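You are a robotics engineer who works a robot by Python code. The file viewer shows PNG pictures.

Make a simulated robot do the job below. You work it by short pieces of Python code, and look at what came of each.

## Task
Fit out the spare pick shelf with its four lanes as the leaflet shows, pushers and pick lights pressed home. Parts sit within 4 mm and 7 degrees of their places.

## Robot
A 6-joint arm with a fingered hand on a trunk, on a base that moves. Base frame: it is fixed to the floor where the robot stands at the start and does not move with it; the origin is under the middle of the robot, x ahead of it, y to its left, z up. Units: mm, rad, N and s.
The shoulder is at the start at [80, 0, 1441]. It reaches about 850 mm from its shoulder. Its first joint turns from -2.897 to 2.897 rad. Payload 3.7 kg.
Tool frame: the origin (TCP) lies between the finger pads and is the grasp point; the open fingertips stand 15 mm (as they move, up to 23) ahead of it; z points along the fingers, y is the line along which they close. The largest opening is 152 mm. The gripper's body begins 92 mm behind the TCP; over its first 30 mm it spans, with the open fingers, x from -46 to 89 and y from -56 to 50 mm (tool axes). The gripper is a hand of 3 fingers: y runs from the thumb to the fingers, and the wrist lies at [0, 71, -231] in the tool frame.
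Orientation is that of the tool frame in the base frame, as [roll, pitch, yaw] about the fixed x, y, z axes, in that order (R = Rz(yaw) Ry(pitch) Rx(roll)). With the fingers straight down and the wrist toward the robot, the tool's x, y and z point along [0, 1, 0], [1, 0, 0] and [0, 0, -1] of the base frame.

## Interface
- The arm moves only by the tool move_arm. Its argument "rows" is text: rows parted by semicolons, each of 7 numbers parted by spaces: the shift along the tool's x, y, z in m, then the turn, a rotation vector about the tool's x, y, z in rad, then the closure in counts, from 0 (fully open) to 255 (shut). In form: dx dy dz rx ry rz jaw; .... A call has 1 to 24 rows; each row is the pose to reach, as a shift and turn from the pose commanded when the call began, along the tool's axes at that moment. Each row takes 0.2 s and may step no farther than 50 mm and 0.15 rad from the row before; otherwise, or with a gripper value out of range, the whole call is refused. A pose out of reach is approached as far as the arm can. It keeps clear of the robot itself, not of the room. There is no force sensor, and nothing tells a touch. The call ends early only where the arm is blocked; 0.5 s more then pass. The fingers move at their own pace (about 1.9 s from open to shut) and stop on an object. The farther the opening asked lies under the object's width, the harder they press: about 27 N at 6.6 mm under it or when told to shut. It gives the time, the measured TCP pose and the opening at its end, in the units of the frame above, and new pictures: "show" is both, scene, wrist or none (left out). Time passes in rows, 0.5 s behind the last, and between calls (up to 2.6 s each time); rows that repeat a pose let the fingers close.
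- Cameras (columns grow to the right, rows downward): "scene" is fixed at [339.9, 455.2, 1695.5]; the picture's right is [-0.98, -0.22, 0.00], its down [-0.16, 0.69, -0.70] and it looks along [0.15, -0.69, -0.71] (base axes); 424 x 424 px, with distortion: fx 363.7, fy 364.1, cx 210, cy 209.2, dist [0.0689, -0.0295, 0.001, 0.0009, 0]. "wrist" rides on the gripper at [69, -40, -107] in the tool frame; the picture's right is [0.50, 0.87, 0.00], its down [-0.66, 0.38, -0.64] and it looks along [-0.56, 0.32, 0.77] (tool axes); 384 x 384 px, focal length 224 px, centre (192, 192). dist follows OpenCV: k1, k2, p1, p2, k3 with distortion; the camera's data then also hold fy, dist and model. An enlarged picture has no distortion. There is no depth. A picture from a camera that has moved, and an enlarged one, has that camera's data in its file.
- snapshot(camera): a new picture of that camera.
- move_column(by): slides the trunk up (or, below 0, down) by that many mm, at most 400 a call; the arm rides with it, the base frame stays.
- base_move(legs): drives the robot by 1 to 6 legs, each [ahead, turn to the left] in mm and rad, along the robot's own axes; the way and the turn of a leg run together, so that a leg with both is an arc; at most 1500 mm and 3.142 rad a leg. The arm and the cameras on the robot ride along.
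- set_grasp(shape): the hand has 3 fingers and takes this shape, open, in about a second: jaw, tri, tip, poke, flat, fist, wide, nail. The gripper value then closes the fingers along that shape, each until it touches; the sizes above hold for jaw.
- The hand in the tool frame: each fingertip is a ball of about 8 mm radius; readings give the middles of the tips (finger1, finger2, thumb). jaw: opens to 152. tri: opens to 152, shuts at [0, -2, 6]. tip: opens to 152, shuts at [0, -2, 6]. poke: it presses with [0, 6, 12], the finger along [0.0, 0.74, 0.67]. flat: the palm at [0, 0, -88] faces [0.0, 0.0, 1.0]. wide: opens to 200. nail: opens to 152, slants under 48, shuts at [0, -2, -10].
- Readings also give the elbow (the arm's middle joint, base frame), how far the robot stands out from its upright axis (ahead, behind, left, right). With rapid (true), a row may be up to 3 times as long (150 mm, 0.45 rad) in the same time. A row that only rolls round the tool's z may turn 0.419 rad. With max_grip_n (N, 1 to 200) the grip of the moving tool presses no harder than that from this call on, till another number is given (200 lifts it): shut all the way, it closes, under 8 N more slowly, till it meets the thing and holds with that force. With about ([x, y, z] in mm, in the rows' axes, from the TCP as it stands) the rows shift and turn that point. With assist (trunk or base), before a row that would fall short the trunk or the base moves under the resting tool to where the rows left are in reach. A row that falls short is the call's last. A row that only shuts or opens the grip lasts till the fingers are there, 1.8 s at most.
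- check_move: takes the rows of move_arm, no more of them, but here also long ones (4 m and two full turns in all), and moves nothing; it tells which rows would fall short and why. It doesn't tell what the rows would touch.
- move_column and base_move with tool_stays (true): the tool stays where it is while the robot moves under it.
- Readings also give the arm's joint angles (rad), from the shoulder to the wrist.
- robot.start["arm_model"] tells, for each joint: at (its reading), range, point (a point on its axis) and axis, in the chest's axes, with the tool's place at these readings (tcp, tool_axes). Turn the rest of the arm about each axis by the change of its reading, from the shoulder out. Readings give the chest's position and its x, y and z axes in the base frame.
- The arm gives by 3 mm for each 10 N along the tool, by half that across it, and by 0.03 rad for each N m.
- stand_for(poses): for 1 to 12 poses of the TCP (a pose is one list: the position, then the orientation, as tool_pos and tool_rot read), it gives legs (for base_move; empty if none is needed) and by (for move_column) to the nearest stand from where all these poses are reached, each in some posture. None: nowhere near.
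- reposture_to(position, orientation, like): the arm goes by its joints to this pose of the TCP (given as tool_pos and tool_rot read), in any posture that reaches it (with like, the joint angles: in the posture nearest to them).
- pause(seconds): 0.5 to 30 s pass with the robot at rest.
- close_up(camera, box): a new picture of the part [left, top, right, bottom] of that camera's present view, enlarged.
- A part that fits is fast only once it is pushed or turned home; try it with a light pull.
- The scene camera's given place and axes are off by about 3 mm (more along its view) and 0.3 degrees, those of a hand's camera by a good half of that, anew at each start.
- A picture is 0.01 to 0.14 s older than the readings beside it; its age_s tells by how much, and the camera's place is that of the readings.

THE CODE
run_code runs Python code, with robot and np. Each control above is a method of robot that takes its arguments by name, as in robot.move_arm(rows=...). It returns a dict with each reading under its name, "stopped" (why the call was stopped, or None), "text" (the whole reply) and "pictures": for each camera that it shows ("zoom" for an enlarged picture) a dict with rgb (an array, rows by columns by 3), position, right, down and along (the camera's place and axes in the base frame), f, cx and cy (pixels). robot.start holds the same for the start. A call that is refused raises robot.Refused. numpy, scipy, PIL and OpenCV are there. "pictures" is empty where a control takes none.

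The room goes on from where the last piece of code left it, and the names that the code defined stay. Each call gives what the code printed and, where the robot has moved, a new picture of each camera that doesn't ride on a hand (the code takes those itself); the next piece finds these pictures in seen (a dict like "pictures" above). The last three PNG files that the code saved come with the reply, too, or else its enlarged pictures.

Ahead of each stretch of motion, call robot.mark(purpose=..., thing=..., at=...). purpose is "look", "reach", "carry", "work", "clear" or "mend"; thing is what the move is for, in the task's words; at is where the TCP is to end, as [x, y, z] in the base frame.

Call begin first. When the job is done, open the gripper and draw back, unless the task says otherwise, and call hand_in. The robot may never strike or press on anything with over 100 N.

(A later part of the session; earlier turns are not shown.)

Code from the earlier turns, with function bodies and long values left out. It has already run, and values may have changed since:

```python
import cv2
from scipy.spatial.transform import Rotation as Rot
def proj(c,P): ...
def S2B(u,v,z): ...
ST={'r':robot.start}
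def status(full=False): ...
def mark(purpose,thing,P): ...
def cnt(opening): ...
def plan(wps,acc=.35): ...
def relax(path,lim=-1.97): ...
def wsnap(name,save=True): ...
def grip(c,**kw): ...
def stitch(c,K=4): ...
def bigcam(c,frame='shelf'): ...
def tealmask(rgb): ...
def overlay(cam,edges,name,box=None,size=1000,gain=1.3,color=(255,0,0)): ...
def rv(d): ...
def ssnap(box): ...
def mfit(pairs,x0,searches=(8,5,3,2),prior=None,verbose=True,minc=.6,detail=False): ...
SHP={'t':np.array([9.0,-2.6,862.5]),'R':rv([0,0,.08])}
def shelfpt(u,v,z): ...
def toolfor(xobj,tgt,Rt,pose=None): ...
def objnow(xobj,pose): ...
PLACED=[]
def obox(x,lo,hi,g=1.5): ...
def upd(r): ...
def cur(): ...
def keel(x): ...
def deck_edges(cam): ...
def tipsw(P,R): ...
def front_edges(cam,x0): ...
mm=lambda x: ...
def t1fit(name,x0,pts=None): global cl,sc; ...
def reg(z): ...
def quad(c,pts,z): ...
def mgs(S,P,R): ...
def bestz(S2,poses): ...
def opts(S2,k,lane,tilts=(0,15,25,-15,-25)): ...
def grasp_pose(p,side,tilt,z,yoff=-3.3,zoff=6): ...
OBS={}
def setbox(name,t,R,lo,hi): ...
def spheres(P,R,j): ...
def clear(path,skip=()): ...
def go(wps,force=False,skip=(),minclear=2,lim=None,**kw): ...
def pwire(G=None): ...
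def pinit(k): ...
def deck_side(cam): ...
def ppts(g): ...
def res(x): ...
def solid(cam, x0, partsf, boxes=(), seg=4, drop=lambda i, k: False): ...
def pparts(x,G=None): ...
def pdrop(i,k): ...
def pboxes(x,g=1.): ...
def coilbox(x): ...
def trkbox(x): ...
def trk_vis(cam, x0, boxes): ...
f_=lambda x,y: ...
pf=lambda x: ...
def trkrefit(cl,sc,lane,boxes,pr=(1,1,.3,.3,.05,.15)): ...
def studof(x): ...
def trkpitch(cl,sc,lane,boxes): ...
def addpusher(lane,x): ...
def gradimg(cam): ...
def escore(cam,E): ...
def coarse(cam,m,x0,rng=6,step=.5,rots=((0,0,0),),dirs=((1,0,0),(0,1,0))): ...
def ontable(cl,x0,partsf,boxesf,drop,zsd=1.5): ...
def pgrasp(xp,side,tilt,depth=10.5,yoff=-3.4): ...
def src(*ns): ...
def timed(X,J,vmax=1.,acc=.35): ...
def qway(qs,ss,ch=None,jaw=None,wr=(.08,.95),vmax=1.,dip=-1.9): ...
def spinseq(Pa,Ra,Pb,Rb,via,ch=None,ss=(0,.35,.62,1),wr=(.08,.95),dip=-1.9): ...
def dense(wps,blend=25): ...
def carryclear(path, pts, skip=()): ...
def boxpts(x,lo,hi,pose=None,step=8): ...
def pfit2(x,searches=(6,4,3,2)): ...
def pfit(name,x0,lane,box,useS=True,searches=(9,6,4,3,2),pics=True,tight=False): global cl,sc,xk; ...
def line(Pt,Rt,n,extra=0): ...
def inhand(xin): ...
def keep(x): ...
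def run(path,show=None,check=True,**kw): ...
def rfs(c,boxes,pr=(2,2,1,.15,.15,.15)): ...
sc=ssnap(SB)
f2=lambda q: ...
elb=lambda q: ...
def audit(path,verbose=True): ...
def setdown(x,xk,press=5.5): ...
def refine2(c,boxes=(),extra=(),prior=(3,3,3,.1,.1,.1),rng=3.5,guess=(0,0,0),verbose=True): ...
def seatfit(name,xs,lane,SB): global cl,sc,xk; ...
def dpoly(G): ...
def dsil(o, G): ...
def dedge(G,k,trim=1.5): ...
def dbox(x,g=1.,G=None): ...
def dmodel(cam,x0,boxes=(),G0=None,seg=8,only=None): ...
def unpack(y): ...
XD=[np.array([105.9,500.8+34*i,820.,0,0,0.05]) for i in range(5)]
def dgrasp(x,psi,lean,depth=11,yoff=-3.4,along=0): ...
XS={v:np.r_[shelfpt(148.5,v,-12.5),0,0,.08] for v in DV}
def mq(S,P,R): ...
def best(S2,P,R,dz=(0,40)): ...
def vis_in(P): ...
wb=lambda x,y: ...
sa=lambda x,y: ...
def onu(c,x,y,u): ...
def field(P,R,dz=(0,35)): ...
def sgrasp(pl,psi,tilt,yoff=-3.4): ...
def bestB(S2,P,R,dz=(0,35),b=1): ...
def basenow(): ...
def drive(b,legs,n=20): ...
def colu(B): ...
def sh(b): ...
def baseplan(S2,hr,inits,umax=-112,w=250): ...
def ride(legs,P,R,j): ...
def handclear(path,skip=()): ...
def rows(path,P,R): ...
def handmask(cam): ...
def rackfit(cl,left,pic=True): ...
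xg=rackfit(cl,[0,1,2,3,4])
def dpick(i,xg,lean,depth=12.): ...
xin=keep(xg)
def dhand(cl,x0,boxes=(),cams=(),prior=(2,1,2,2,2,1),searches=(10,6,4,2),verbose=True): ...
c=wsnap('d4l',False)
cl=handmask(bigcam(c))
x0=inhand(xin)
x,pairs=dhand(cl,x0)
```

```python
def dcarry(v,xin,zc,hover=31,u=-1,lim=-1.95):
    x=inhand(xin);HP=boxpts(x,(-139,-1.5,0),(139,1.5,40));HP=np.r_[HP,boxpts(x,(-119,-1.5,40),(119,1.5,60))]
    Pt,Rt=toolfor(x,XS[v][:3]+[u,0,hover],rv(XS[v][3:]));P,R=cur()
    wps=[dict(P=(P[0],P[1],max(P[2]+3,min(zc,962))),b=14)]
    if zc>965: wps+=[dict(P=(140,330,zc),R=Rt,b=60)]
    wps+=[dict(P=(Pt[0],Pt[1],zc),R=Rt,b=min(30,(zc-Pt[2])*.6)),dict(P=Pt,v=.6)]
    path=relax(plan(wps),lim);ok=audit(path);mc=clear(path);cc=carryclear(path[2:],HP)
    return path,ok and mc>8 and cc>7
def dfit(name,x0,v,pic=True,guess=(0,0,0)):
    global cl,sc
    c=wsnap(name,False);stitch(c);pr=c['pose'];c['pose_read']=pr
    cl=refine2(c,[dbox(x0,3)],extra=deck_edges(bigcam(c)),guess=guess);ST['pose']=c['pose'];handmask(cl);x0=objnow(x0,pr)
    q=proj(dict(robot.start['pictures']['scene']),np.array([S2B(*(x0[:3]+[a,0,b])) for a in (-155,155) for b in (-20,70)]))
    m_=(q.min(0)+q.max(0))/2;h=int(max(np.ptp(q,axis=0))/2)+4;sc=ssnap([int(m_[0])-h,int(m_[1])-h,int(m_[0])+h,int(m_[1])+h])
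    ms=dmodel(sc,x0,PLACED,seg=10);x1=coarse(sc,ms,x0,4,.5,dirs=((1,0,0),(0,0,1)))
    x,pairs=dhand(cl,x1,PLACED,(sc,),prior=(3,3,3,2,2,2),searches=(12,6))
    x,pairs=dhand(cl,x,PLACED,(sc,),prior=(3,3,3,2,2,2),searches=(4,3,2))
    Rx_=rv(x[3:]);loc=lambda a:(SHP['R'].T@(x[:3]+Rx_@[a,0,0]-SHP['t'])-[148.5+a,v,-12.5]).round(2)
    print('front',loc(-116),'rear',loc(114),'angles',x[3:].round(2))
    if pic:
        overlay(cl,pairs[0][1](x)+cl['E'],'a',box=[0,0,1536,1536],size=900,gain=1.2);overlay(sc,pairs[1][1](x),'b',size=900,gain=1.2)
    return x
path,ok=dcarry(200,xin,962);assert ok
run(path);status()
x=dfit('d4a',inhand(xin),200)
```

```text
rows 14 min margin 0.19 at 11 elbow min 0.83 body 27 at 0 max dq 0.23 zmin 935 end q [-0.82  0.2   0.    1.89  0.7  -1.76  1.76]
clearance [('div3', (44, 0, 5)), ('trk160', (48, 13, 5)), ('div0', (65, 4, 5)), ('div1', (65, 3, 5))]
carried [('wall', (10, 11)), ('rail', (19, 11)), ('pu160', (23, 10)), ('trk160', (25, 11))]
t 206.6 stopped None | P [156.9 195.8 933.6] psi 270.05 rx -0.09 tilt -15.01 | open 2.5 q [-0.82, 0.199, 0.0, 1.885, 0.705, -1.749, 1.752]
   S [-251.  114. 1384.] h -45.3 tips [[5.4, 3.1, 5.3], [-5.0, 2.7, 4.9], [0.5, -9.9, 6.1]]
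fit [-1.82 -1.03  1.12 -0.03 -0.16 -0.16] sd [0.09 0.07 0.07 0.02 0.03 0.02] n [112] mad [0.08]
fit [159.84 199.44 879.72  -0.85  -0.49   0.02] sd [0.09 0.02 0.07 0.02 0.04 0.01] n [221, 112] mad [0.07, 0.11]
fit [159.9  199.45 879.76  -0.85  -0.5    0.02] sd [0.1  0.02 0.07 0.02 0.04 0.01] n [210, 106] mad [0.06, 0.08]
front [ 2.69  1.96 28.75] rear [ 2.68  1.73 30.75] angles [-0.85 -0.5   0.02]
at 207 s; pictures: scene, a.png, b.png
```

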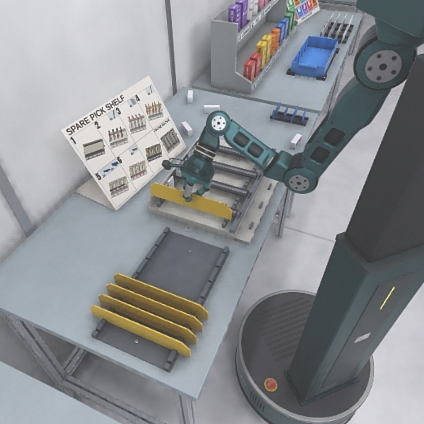

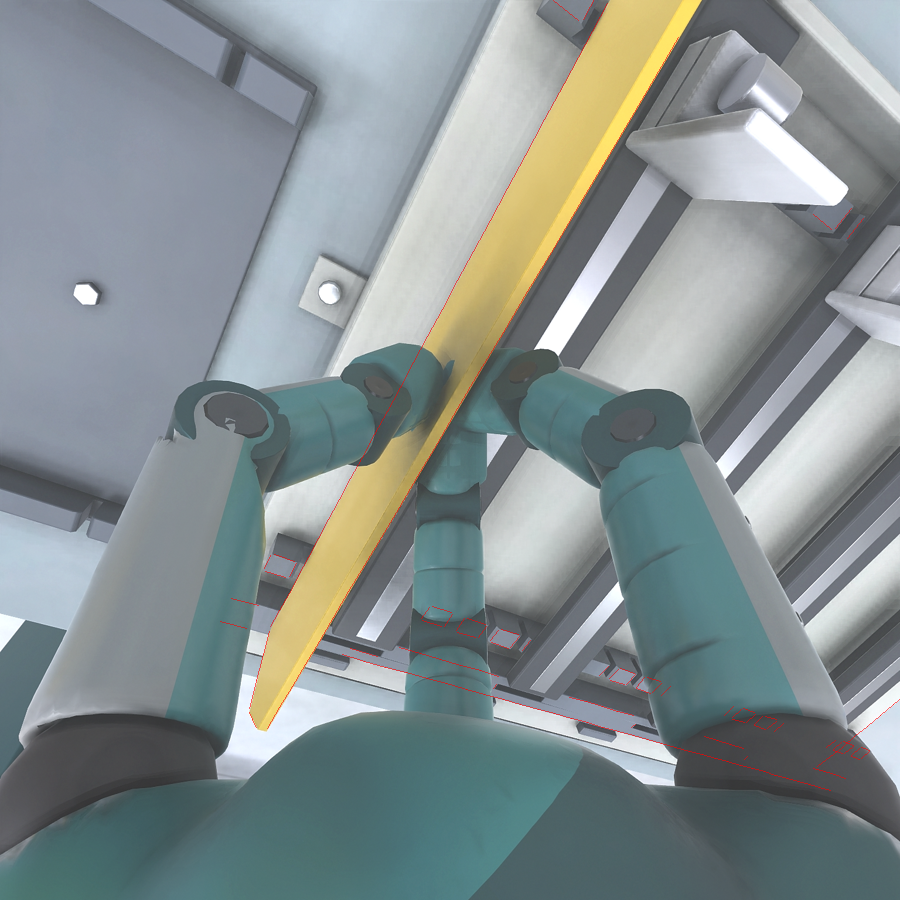

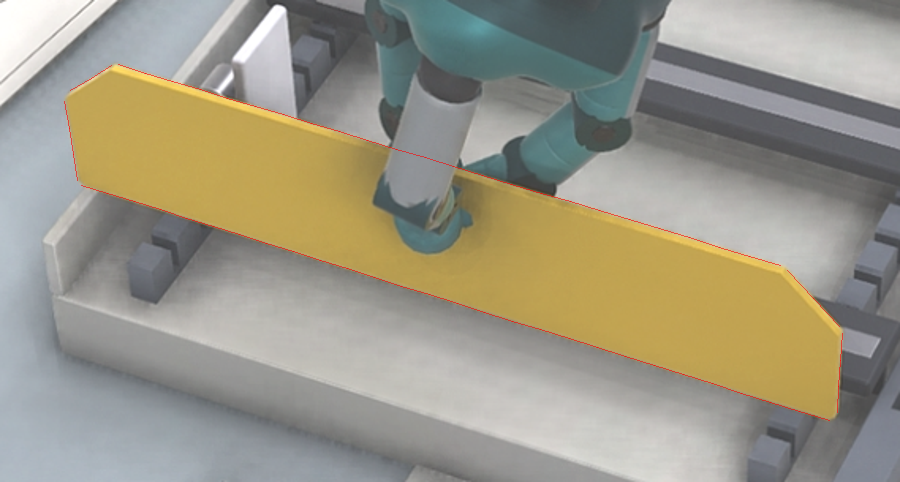

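```python
def dalign(x,v,h=16.,du=-.3):
    Pt,Rt=toolfor(x,XS[v][:3]+[du,0,h],rv(XS[v][3:]));P,R=cur();dz=P[2]-Pt[2]
    pa=[((P+Pt)/2+[0,0,dz/2-1.5],Rot.from_matrix([R,Rt]).mean().as_matrix(),255),(Pt+[0,0,dz-5],Rt,255),(Pt+[0,0,(dz-5)/2],Rt,255),(Pt,Rt,255)]
    assert audit(pa);run(pa);status()
xin=keep(x);dalign(x,200)
x=dfit('d4b',inhand(xin),200)
```

```text
rows 4 min margin 0.26 at 0 elbow min 1.84 body 152 at 3 max dq 0.01 zmin 919 end q [-0.81  0.19  0.    1.84  0.72 -1.72  1.72]
t 207.7 stopped None | P [153.6 193.2 918.9] psi 270.18 rx 0.86 tilt -14.44 | open 2.5 q [-0.803, 0.18, 0.0, 1.855, 0.721, -1.723, 1.719]
   S [-251.  114. 1384.] h -45.3 tips [[5.4, 3.1, 5.3], [-5.0, 2.7, 4.9], [0.5, -9.9, 6.1]]
fit [-1.99 -0.76 -0.39  0.06 -0.02 -0.02] sd [0.14 0.09 0.07 0.02 0.04 0.03] n [109] mad [0.14]
fit [156.33 197.46 866.81  -0.02  -0.16   0.05] sd [0.1  0.02 0.07 0.02 0.04 0.01] n [214, 108] mad [0.04, 0.16]
fit [156.37 197.48 866.89  -0.02  -0.16   0.05] sd [0.12 0.02 0.08 0.02 0.05 0.01] n [214, 95] mad [0.05, 0.13]
front [-0.85 -0.06 16.55] rear [-0.85 -0.19 17.21] angles [-0.02 -0.16  0.05]
at 208 s; pictures: scene, a.png, b.png
```

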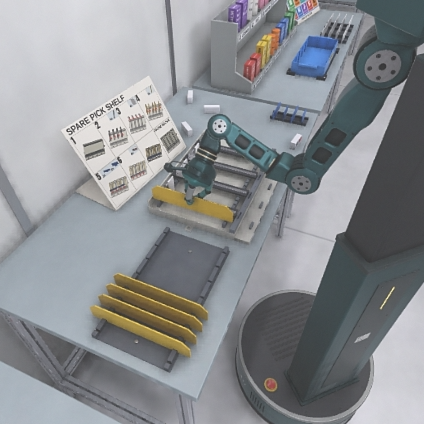

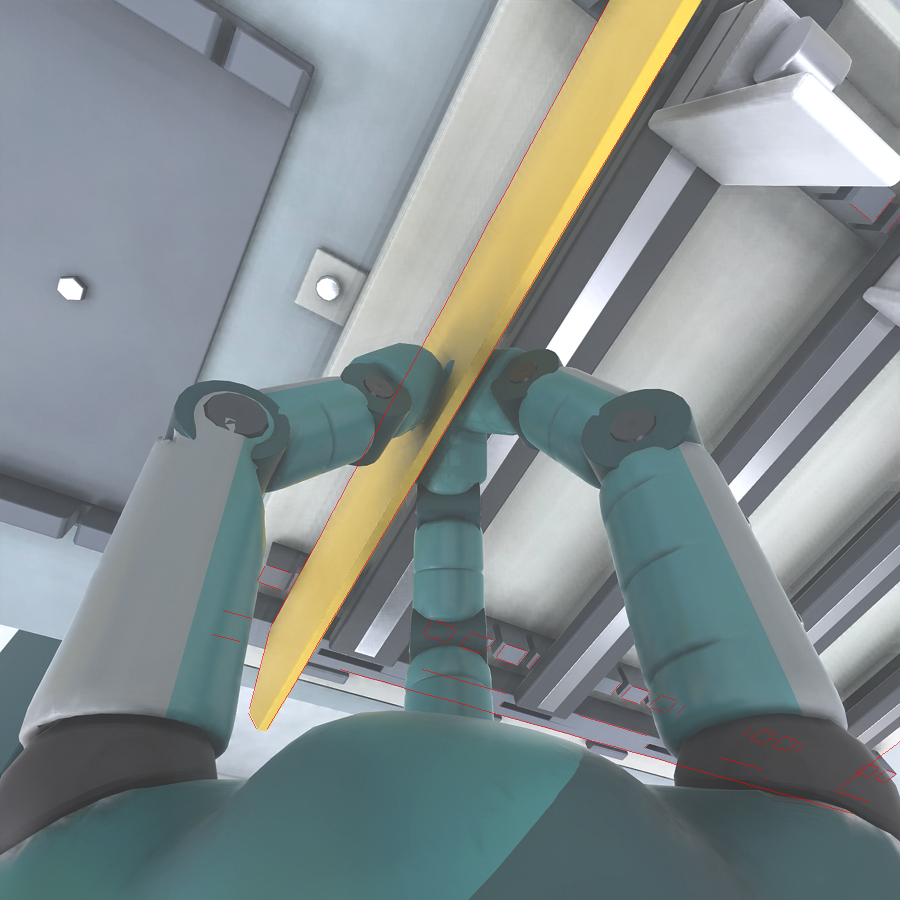

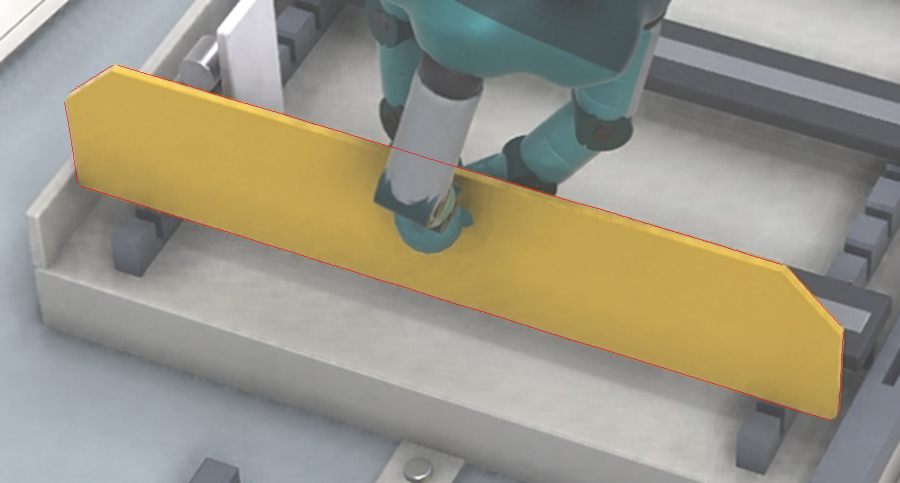

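```python
def dinsert(x,v,over=.7):
    Pt,Rt=toolfor(x,XS[v][:3],rv(XS[v][3:]));P,R=cur();h=P[2]-Pt[2]
    pa=[(Pt+[0,0,k],Rt,255) for k in (h-1.5,h-4.5,h-8,5,1.5,-over)]
    assert audit(pa);run(pa);status()
xin=keep(x);dinsert(x,200)
x=dfit('d4c',inhand(xin),200)
```

```text
rows 6 min margin 0.29 at 0 elbow min 1.79 body 150 at 5 max dq 0.01 zmin 902 end q [-0.81  0.18  0.    1.79  0.71 -1.67  1.68]
t 209.4 stopped None | P [154.8 190.5 902.9] psi 270.18 rx 0.86 tilt -14.55 | open 2.5 q [-0.803, 0.168, 0.0, 1.805, 0.716, -1.676, 1.677]
   S [-251.  114. 1384.] h -45.3 tips [[5.4, 3.1, 5.3], [-5.0, 2.7, 4.9], [0.5, -9.9, 6.1]]
fit [-1.69 -2.9   0.21  0.06 -0.    0.15] sd [0.24 0.19 0.15 0.06 0.09 0.06] n [52] mad [0.27]
fit [157.42 196.81 849.49   0.14   0.04  -0.14] sd [0.11 0.02 0.07 0.02 0.05 0.01] n [219, 105] mad [0.11, 0.21]
fit [157.49 196.82 849.55   0.13   0.02  -0.14] sd [0.13 0.02 0.09 0.02 0.05 0.02] n [212, 78] mad [0.09, 0.15]
front [ 0.27 -0.34 -0.41] rear [ 0.27 -1.22 -0.49] angles [ 0.13  0.02 -0.14]
at 209 s; pictures: scene, a.png, b.png
```

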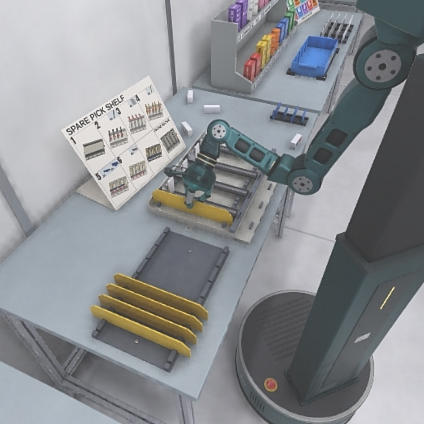

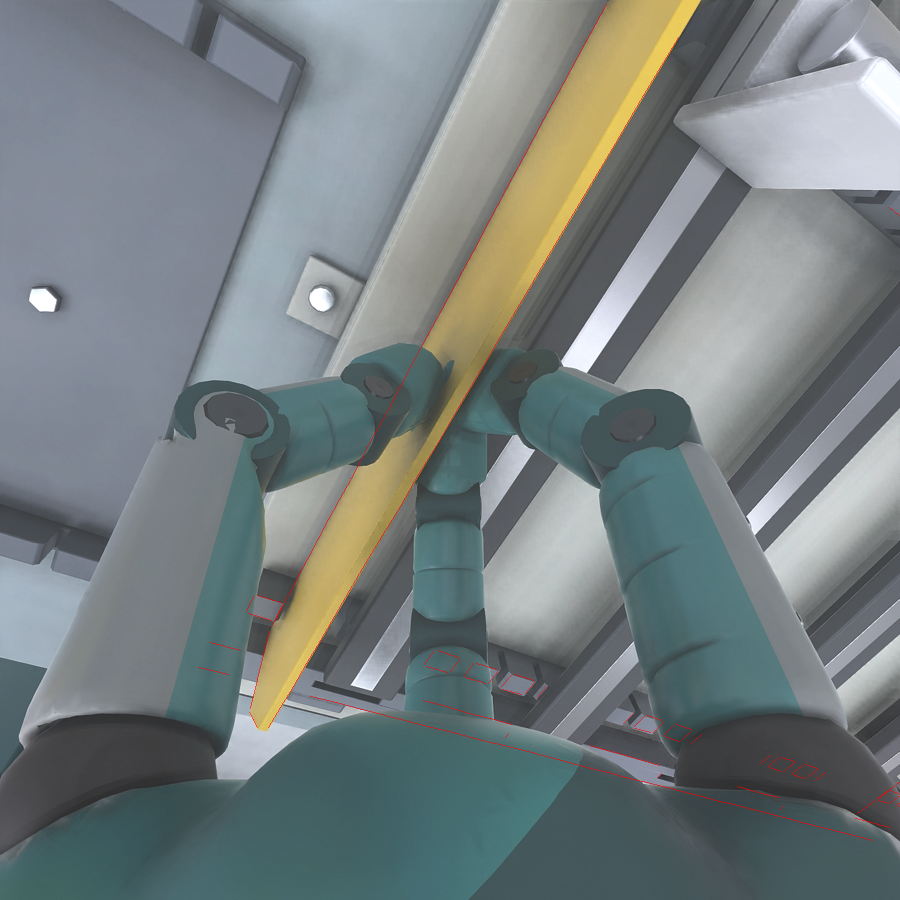

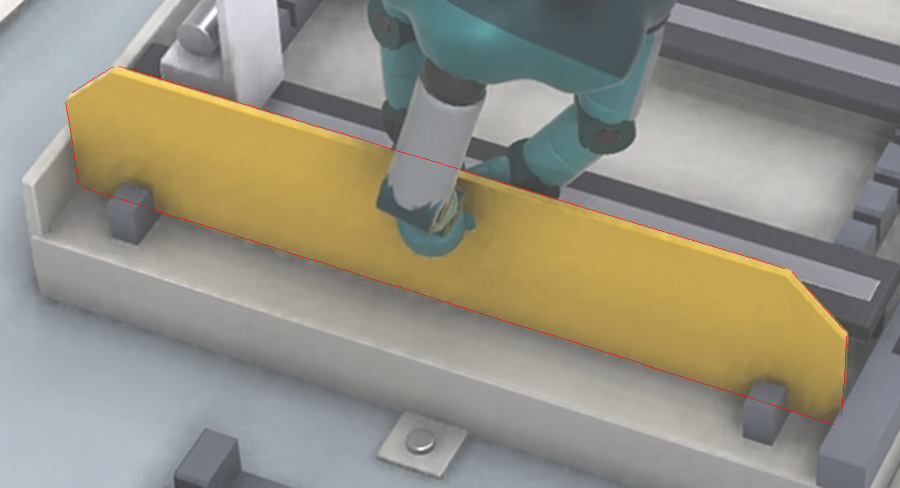

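```python
def drelease(v,x):
    P,R=cur();mark('clear','divider',P+[0,0,38]);grip(cnt(26))
    xs=XS[v].copy();xs[0]=x[0];xs[2]=849.5;setbox('dv%d'%v,xs[:3],rv(xs[3:]),(-139,-1.5,0),(139,1.5,60));PLACED.append(dbox(xs,1))
def dreach(i,lean,zc=950,off=(0,0,0)):
    Pg,Rg=dgrasp(XD[i],270,lean);Pg=Pg+off;P,R=cur()
    wps=[dict(P=(P[0],P[1],zc),b=16),dict(P=(135,360,zc),b=80),dict(P=Pg+[0,-12,52],R=Rg,b=20),dict(P=Pg+[0,0,34],v=.7)]
    path=relax(plan(wps),-1.95);ok=audit(path);mc=clear(path[2:]);assert ok and mc>7
    mark('reach','divider',Pg);run(path);status()
    c=wsnap('d%dh'%i,False);stitch(c);global cl;cl=bigcam(c);return rackfit(cl,list(range(i+1)))
drelease(200,x)
xg=dreach(3,15,off=np.array([-2,-1,1]));print(xg)
sc=ssnap([140,160,250,270]);x0=XS[200].copy();ms=dmodel(sc,x0,PLACED[:-1]+[obox(np.r_[shelfpt(u_,209,-16),0,0,0],(-5,-7,0),(5,7,16)) for u_ in (32.5,262.5)],seg=10)
y=mfit([(sc,lambda y:ms(np.r_[y[0],x0[1],y[1],y[2],y[3],x0[5]]))],[x0[0],x0[2],0,0],searches=(8,4,2));overlay(sc,ms(np.r_[y[0],x0[1],y[1],y[2],y[3],x0[5]]),'b',size=800)
```

```text
t 210.8 stopped None | P [155.  190.5 903. ] psi 270.18 rx 0.86 tilt -14.55 | open 26.3 q [-0.803, 0.169, 0.0, 1.805, 0.716, -1.676, 1.677]
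   S [-251.  114. 1384.] h -45.3 tips [[17.4, 10.3, 6.1], [-18.0, 10.4, 6.3], [-0.3, -22.0, 6.3]]
rows 13 min margin 0.24 at 1 elbow min 0.98 body 41 at 12 max dq 0.18 zmin 910 end q [-1.74  0.69  0.    0.98  0.26 -0.97  2.36]
clearance [('div3', (15, 10, 5)), ('div2', (17, 10, 5)), ('dv200', (23, 0, 5)), ('div1', (34, 7, 5))]
t 213.9 stopped None | P [101.3 600.4 908.9] psi 269.94 rx 0.14 tilt -14.67 | open 26.4 q [-1.749, 0.686, 0.0, 0.976, 0.26, -0.963, 2.367]
   S [-251.  114. 1384.] h -45.3 tips [[18.9, 10.7, 6.2], [-18.0, 10.4, 6.3], [0.0, -20.7, 5.6]]
fit [-0.95 -0.4   1.25  0.04] sd [0.04 0.01 0.03 0.01] n [490] mad [0.08]
[104.94832906 602.39978982 821.24790089   0.           0.           0.08759101]
fit [157.07 850.26  -0.27  -0.09] sd [0.24 0.15 0.15 0.08] n [65] mad [0.04]
at 214 s; pictures: scene, a.png, b.png
```

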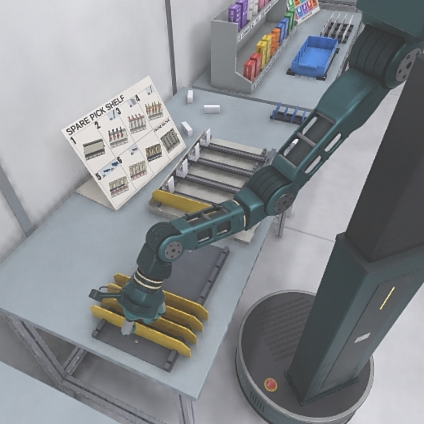

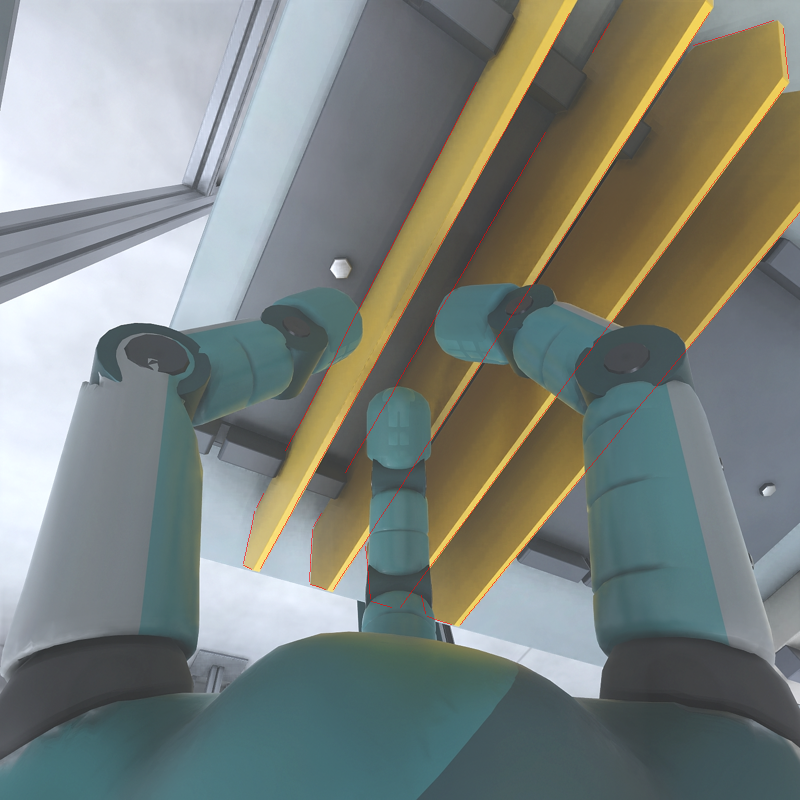

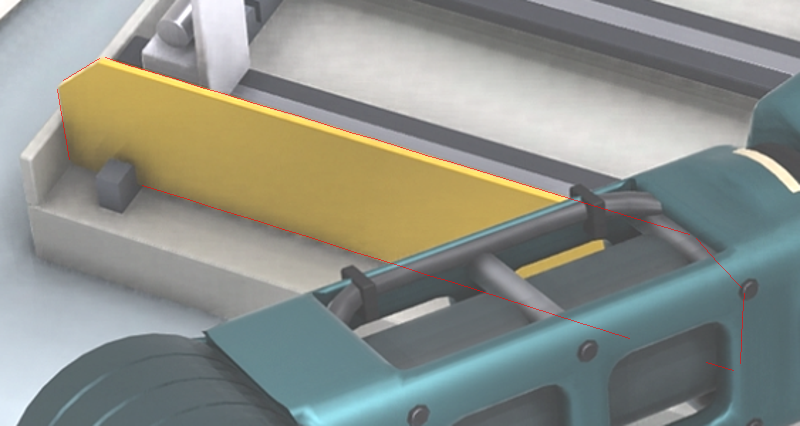

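```python
def dlift(i,xg,v,lean,by):
    global cl
    dpick(i,xg,lean);xin=keep(xg);t=np.array(ST['r']['fingertips']);assert 10<(t[0,1]+t[1,1])/2-t[2,1]<22
    mark('carry','divider',dgrasp(XS[v],270,lean)[0])
    if by: upd(robot.move_column(by=by));status()
    c=wsnap('d%dl'%i,False);stitch(c);cl=handmask(bigcam(c));x0=inhand(xin)
    x,pairs=dhand(cl,x0,prior=(.5,1,.5,2,2,1));overlay(cl,pairs[0][1](x),'a',box=[0,0,1536,1536],size=700,gain=1.2)
    return keep(x)
xin=dlift(3,xg,120,15,45)
path,ok=dcarry(120,xin,1005,u=-2.5);print(ok)
```

```text
rows 5 min margin 0.64 at 0 elbow min 0.80 body 40 at 4 max dq 0.05 zmin 875 end q [-1.74  0.71  0.    0.8   0.29 -0.82  2.3 ]
t 216.4 stopped None | P [104.2 598.6 876.3] psi 270.29 rx -0.03 tilt -15.13 | open 2.2 q [-1.745, 0.707, 0.0, 0.81, 0.29, -0.826, 2.304]
   S [-251.  114. 1384.] h -45.3 tips [[5.6, 4.1, 8.2], [-8.5, 4.2, 6.7], [0.0, -12.5, 6.6]]
t 217.6 stopped None | P [103.2 599.8 921.3] psi 270.29 rx -0.03 tilt -15.13 | open 2.8 q [-1.745, 0.707, 0.0, 0.808, 0.29, -0.826, 2.304]
   S [-249.  113. 1429.] h -45.3 tips [[5.3, 2.7, 5.4], [-5.3, 3.0, 4.6], [0.1, -9.8, 6.3]]
fit [103.23 602.36 867.3   -0.83  -0.75   0.13] sd [0.56 0.09 0.41 0.05 0.11 0.03] n [207] mad [0.09]
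rows 17 min margin 0.09 at 12 elbow min 0.85 body 40 at 0 max dq 0.22 zmin 929 end q [-0.58  0.19  0.    1.74  0.77 -1.78  1.49]
clearance [('div2', (37, 0, 5)), ('trk160', (51, 16, 10)), ('trk60', (56, 16, 5)), ('dv200', (60, 16, 11))]
carried [('wall', (11, 14)), ('rail', (18, 14)), ('pu160', (18, 10)), ('pub160', (24, 14))]
True
at 218 s; pictures: scene, a.png
```

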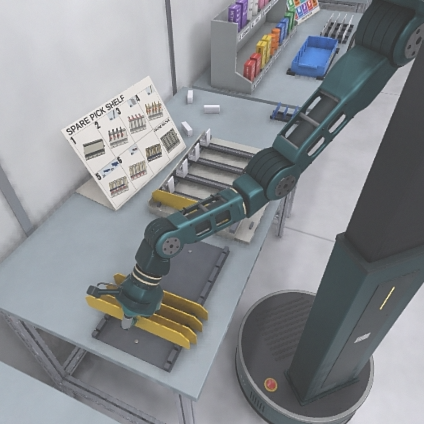

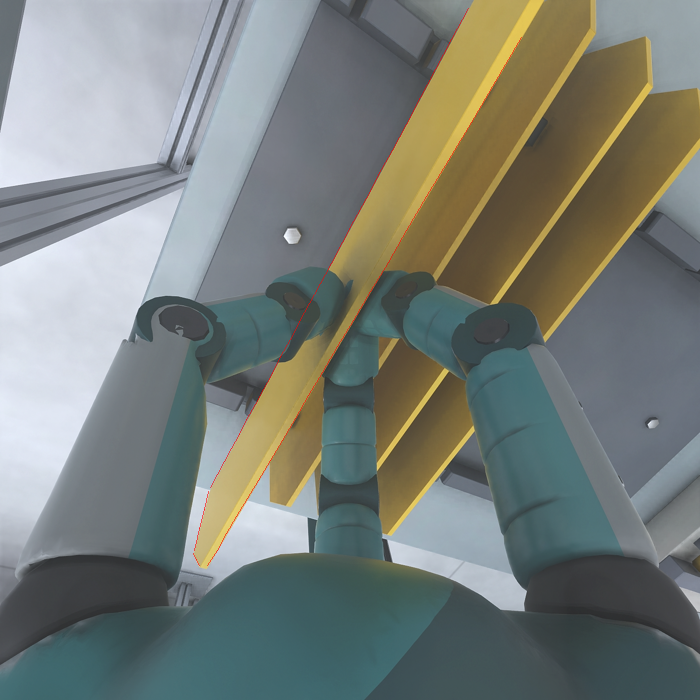

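```python
run(path);status()
x=dfit('d3a',inhand(xin),120)
```

```text
t 221.4 stopped None | P [154.8 113.  934.6] psi 270.31 rx 0.70 tilt -14.38 | open 2.9 q [-0.583, 0.187, 0.0, 1.737, 0.763, -1.78, 1.487]
   S [-250.  113. 1429.] h -45.3 tips [[5.3, 2.7, 5.4], [-5.3, 3.0, 4.6], [0.1, -9.8, 6.3]]
fit [-2.79 -1.73 -0.13  0.17 -0.04  0.01] sd [0.09 0.04 0.05 0.01 0.02 0.01] n [186] mad [0.07]
fit [157.71 117.81 881.33  -0.54  -0.26   0.16] sd [0.09 0.02 0.07 0.02 0.05 0.01] n [217, 106] mad [0.14, 0.1]
fit [157.68 117.8  881.31  -0.54  -0.26   0.16] sd [0.1  0.02 0.07 0.02 0.05 0.01] n [201, 97] mad [0.12, 0.08]
front [ 0.35  0.03 30.78] rear [ 0.35  0.36 31.82] angles [-0.54 -0.26  0.16]
at 221 s; pictures: scene, a.png, b.png
```

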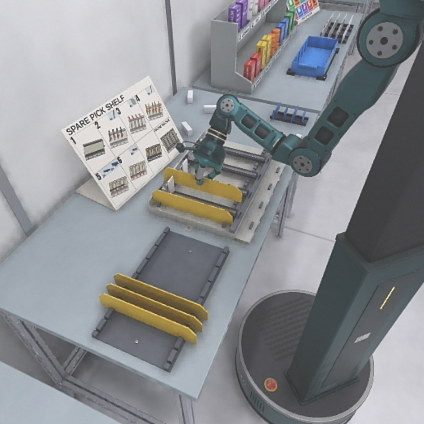

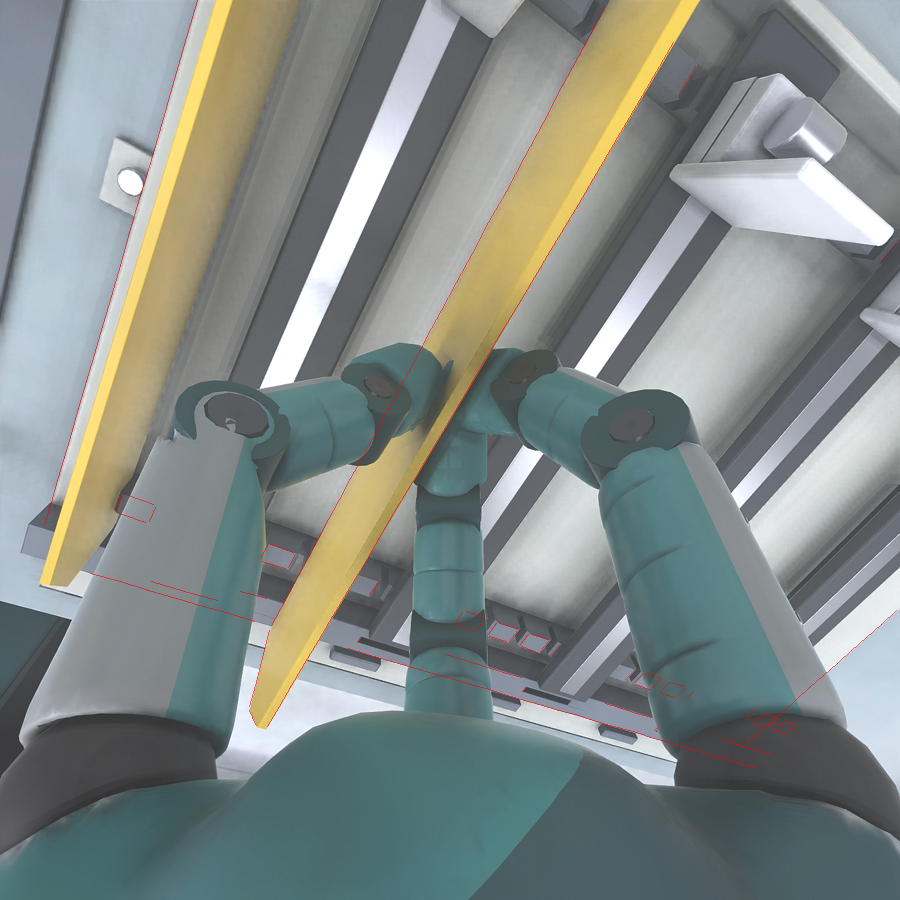

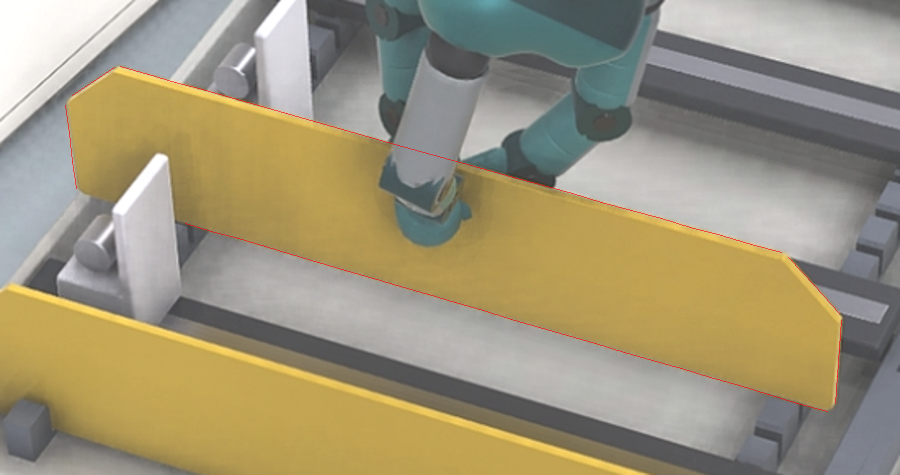

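```python
def dinsert(x,v,over=.5,du=-.2):
    Pt,Rt=toolfor(x,XS[v][:3]+[du,0,0],rv(XS[v][3:]));P,R=cur();h=P[2]-Pt[2]
    hs=[h-2,h-6,21,16.5,12.5,8.5,4.5,1.2,-over] if h>26 else [h-1.5,h-4.5,h-8,5,1.5,-over]
    pa=[(Pt+[0,0,k],Rt,255) for k in hs]
    assert audit(pa);run(pa);status()
xin=keep(x);dinsert(x,120)
x=dfit('d3c',inhand(xin),120)
```

```text
rows 9 min margin 0.23 at 0 elbow min 1.62 body 164 at 8 max dq 0.01 zmin 903 end q [-0.58  0.18  0.    1.62  0.76 -1.7   1.41]
t 223.6 stopped None | P [155.3 112.4 902. ] psi 270.38 rx 0.97 tilt -14.27 | open 2.9 q [-0.576, 0.176, 0.0, 1.627, 0.757, -1.7, 1.403]
   S [-249.  113. 1429.] h -45.3 tips [[5.3, 2.7, 5.4], [-5.3, 3.0, 4.6], [0.1, -9.8, 6.3]]
fit [-2.21 -1.53 -0.83  0.04 -0.09  0.02] sd [0.1  0.04 0.05 0.01 0.05 0.02] n [114] mad [0.14]
fit [157.39 117.37 849.36  -0.09  -0.09   0.22] sd [0.13 0.02 0.1  0.02 0.06 0.02] n [218, 91] mad [0.11, 0.4]
fit [157.55 117.44 849.73  -0.14  -0.12   0.22] sd [0.16 0.02 0.08 0.02 0.06 0.02] n [203, 86] mad [0.1, 0.08]
front [ 0.22 -0.46 -0.5 ] rear [ 0.22  0.11 -0.04] angles [-0.14 -0.12  0.22]
at 224 s; pictures: scene, a.png, b.png
```

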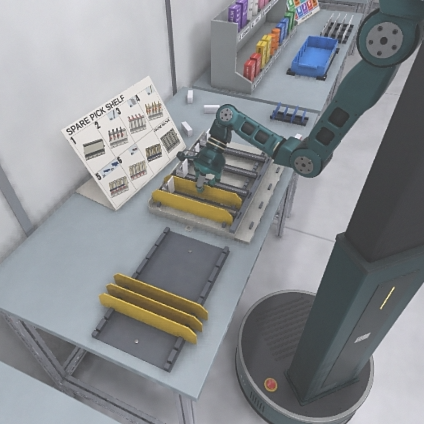

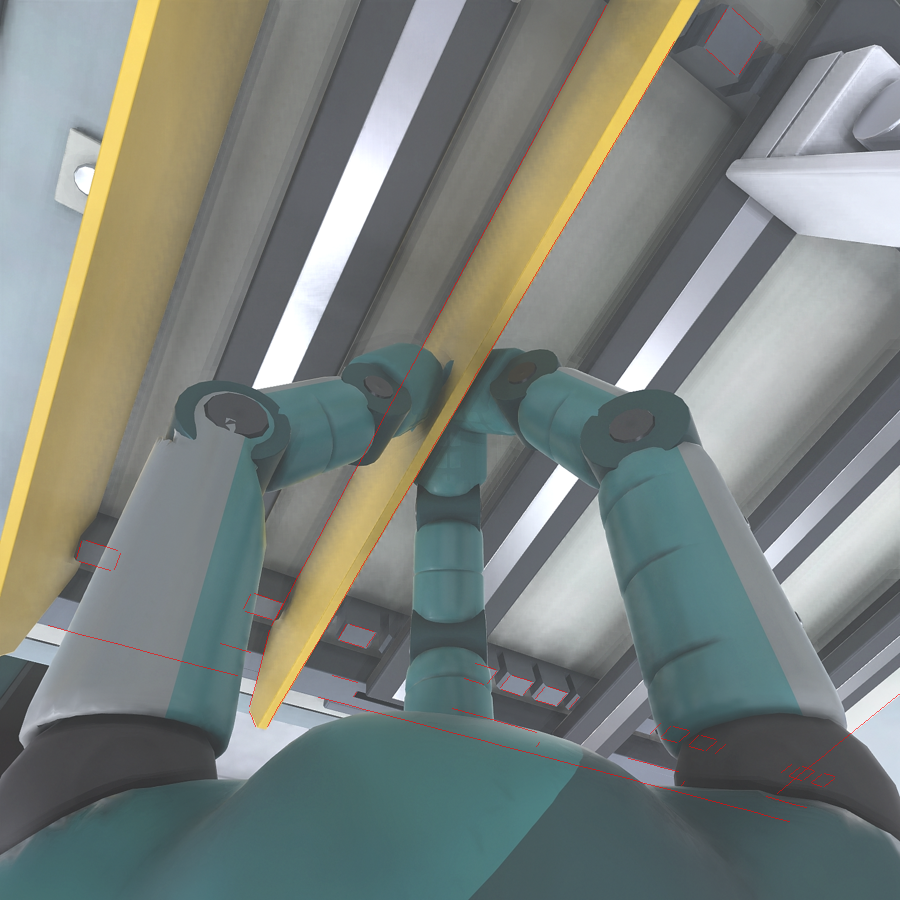

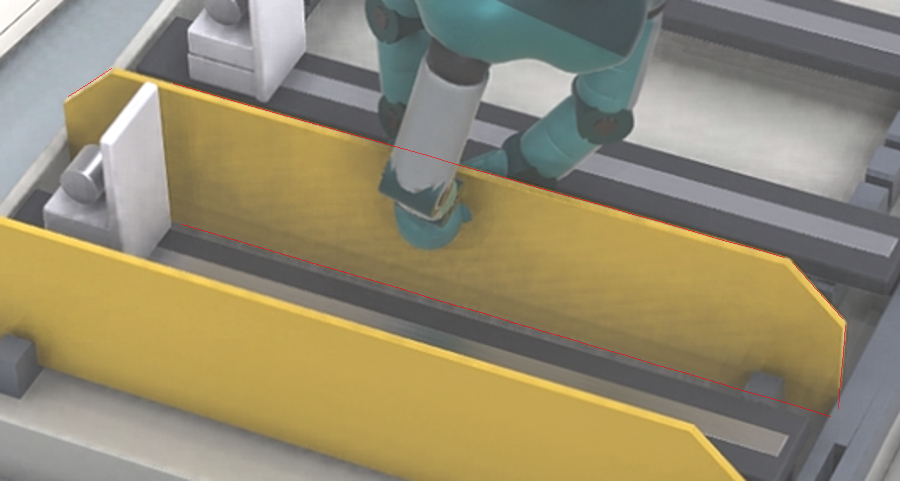

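```python
drelease(120,x)
xg=dreach(2,15,zc=952,off=np.array([-1,-1,1]));print(xg)
```

```text
t 224.8 stopped None | P [155.  112.2 902.3] psi 270.44 rx 0.97 tilt -14.27 | open 27.0 q [-0.576, 0.175, 0.0, 1.628, 0.757, -1.702, 1.403]
   S [-249.  113. 1430.] h -45.3 tips [[18.0, 9.8, 6.1], [-17.8, 9.4, 6.2], [0.2, -22.1, 6.5]]
rows 14 min margin 0.22 at 2 elbow min 0.99 body 54 at 13 max dq 0.16 zmin 910 end q [-1.7   0.59  0.    0.99  0.31 -0.9   2.28]
clearance [('div2', (15, 11, 5)), ('div1', (17, 11, 5)), ('dv120', (25, 0, 5)), ('dv200', (29, 1, 10))]
t 228.1 stopped None | P [104.3 565.3 915. ] psi 269.93 rx 0.31 tilt -15.01 | open 26.8 q [-1.702, 0.586, 0.0, 1.014, 0.307, -0.913, 2.286]
   S [-249.  113. 1430.] h -45.3 tips [[17.5, 9.5, 7.1], [-19.5, 11.1, 5.8], [0.2, -22.1, 6.5]]
fit [-2.44 -0.5   1.96  0.08] sd [0.04 0.02 0.04 0.01] n [403] mad [0.19]
[103.45901395 568.30041459 821.96263624   0.           0.           0.13034206]
at 228 s; pictures: scene, a.png
```

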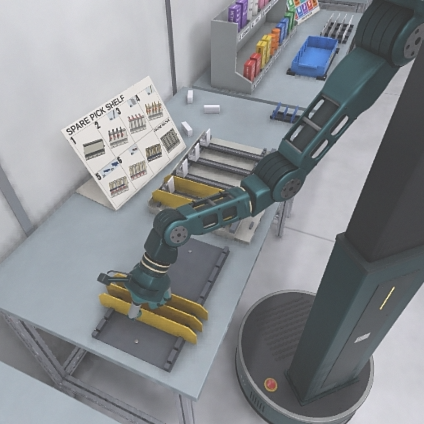

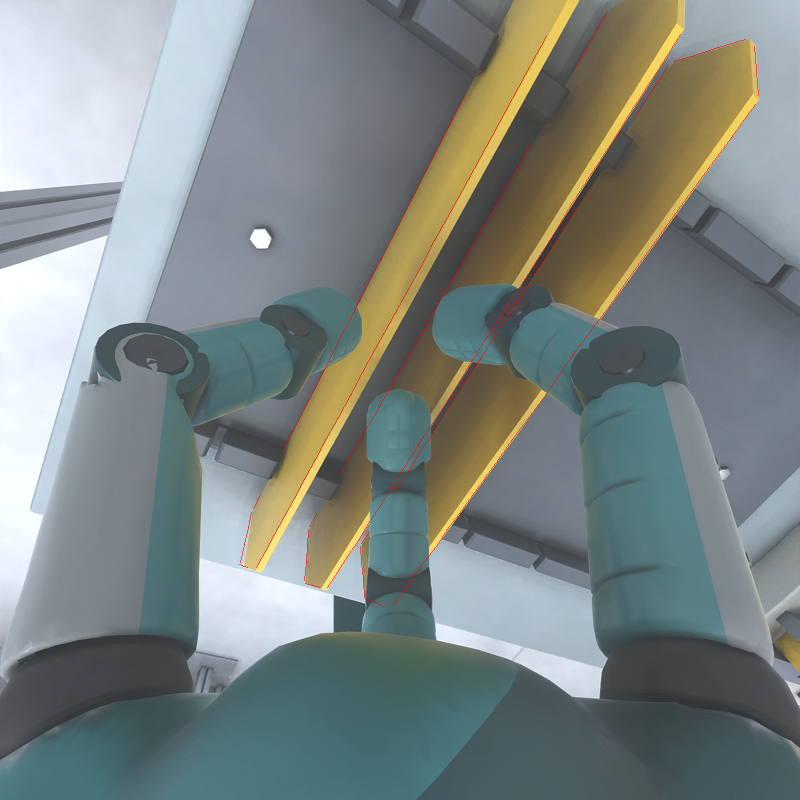

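```python
def single(cl,xg,i):
    bx=[obox(np.r_[xg[0]+u_-106,xg[1]+17,818,0,0,0],(-7,-13,0),(7,13,17),1) for u_ in (0,208)];best=None
    for roll in np.arange(-5,5.1,.5):
        for dv in (-.5,0,.5):
            x0=xg+[0,dv,0,roll,0,0];E=dmodel(cl,x0,bx,seg=10)(x0);A=np.array([[e[0],e[1]] for e in E]);q=proj(cl,A.mean(1)).astype(int).clip(0,1535)
            s=escore(cl,A[~cl['mask'][q[:,1],q[:,0]]])
            if best is None or s>best[0]:best=(s,x0)
    x,pairs=dhand(cl,best[1],bx,prior=(.3,1,.2,2,.1,.5),searches=(5,3,2));overlay(cl,pairs[0][1](x),'a',box=[300,0,1300,1250],size=900,gain=1.2);return x
xg2=single(cl,xg,2)
```

```text
fit [103.36 568.37 822.01   2.99  -0.07   0.15] sd [0.27 0.04 0.24 0.03 0.1  0.03] n [184] mad [0.04]
at 228 s; pictures: a.png
```

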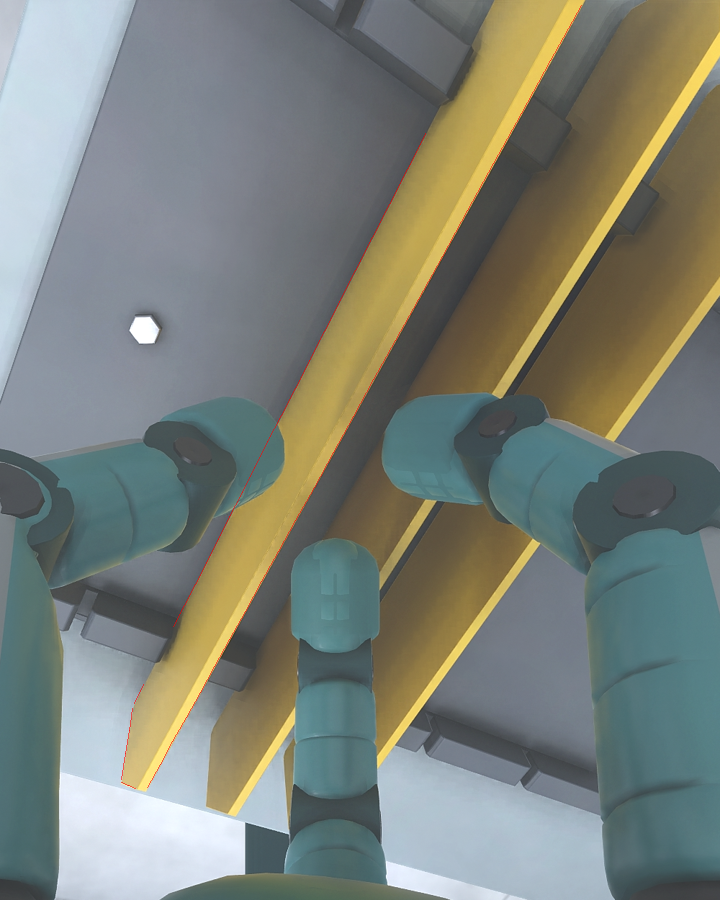

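```python
def dpick(i,xg,lean,depth=11.5):
    Pg,Rg=dgrasp(xg,270,lean,depth=depth,yoff=-3.3);mark('reach','divider',Pg)
    pa=[(p,r,cnt(22)) for p,r,j in line(Pg,Rg,5)]
    assert audit(pa);run(pa);OBS.pop('div%d'%i)
    grip(255,max_grip_n=25)
xin=dlift(2,xg+[0,-1.2,0,0,0,0],0,15,44)
path,ok=dcarry(0,xin,1005,u=-2.5);print(ok)
```

```text
rows 5 min margin 0.72 at 0 elbow min 0.82 body 53 at 4 max dq 0.06 zmin 876 end q [-1.71  0.61  0.    0.82  0.35 -0.75  2.22]
t 230.7 stopped None | P [102.7 563.4 873.9] psi 269.82 rx -0.09 tilt -14.84 | open 2.2 q [-1.703, 0.616, 0.0, 0.805, 0.353, -0.75, 2.215]
   S [-249.  114. 1430.] h -45.3 tips [[5.5, 5.1, 6.3], [-7.1, 3.8, 6.2], [0.8, -11.7, 5.2]]
t 231.8 stopped None | P [102.7 563.7 918.1] psi 269.82 rx -0.09 tilt -14.84 | open 2.5 q [-1.703, 0.618, 0.0, 0.801, 0.353, -0.75, 2.215]
   S [-249.  114. 1472.] h -45.3 tips [[4.9, 3.5, 5.5], [-6.3, 3.1, 4.8], [-0.2, -10.5, 6.3]]
fit [103.34 566.78 866.46  -0.07  -0.26  -0.09] sd [0.56 0.08 0.41 0.06 0.11 0.03] n [215] mad [0.08]
rows 19 min margin 0.06 at 15 elbow min 0.86 body 54 at 0 max dq 0.20 zmin 925 end q [-0.29  0.29  0.    1.42  0.74 -1.81  1.12]
clearance [('div1', (34, 0, 5)), ('trk-40', (46, 18, 5)), ('trk60', (57, 18, 10)), ('div0', (58, 0, 5))]
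carried [('wall', (11, 16)), ('rail', (18, 16)), ('pu160', (20, 9)), ('pu60', (21, 11))]
True
at 232 s; pictures: scene, a.png
```

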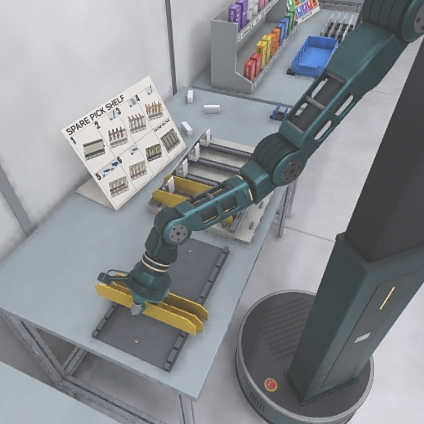

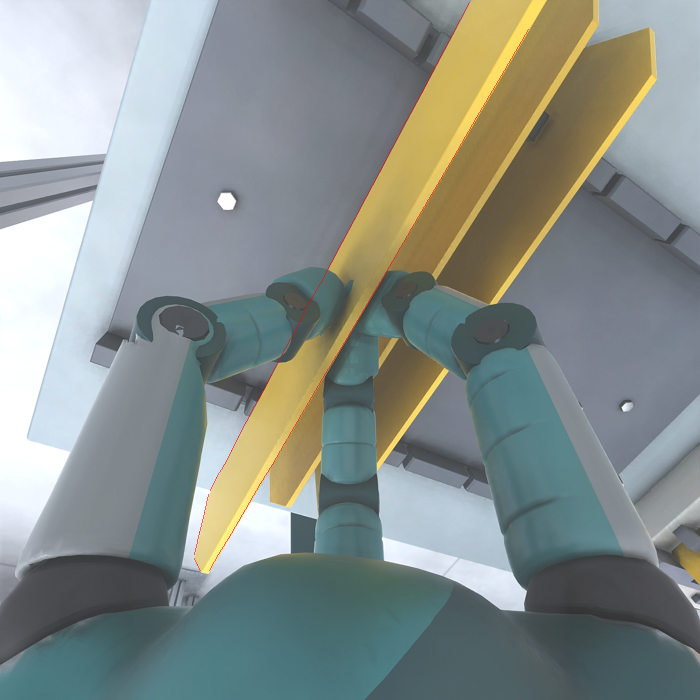

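```python
run(path);status()
x=dfit('d2a',inhand(xin),0)
```

```text
t 236.0 stopped None | P [157.3  -5.4 932.6] psi 269.95 rx 0.20 tilt -14.61 | open 2.2 q [-0.29, 0.295, 0.0, 1.4, 0.744, -1.803, 1.117]
   S [-250.  113. 1474.] h -45.3 tips [[4.9, 3.5, 5.5], [-4.8, 3.2, 4.8], [-0.2, -10.5, 6.3]]
fit [-1.8  -1.12  1.22  0.06 -0.16  0.04] sd [0.07 0.06 0.05 0.02 0.03 0.02] n [153] mad [0.09]
fit [160.06  -1.38 880.22  -0.63  -0.25  -0.07] sd [0.1  0.02 0.06 0.02 0.04 0.01] n [213, 108] mad [0.07, 0.12]
fit [160.04  -1.37 880.25  -0.63  -0.25  -0.07] sd [0.11 0.02 0.07 0.02 0.05 0.01] n [210, 106] mad [0.07, 0.1]
front [ 2.54  1.32 29.74] rear [ 2.54  0.72 30.76] angles [-0.63 -0.25 -0.07]
at 236 s; pictures: scene, a.png, b.png
```

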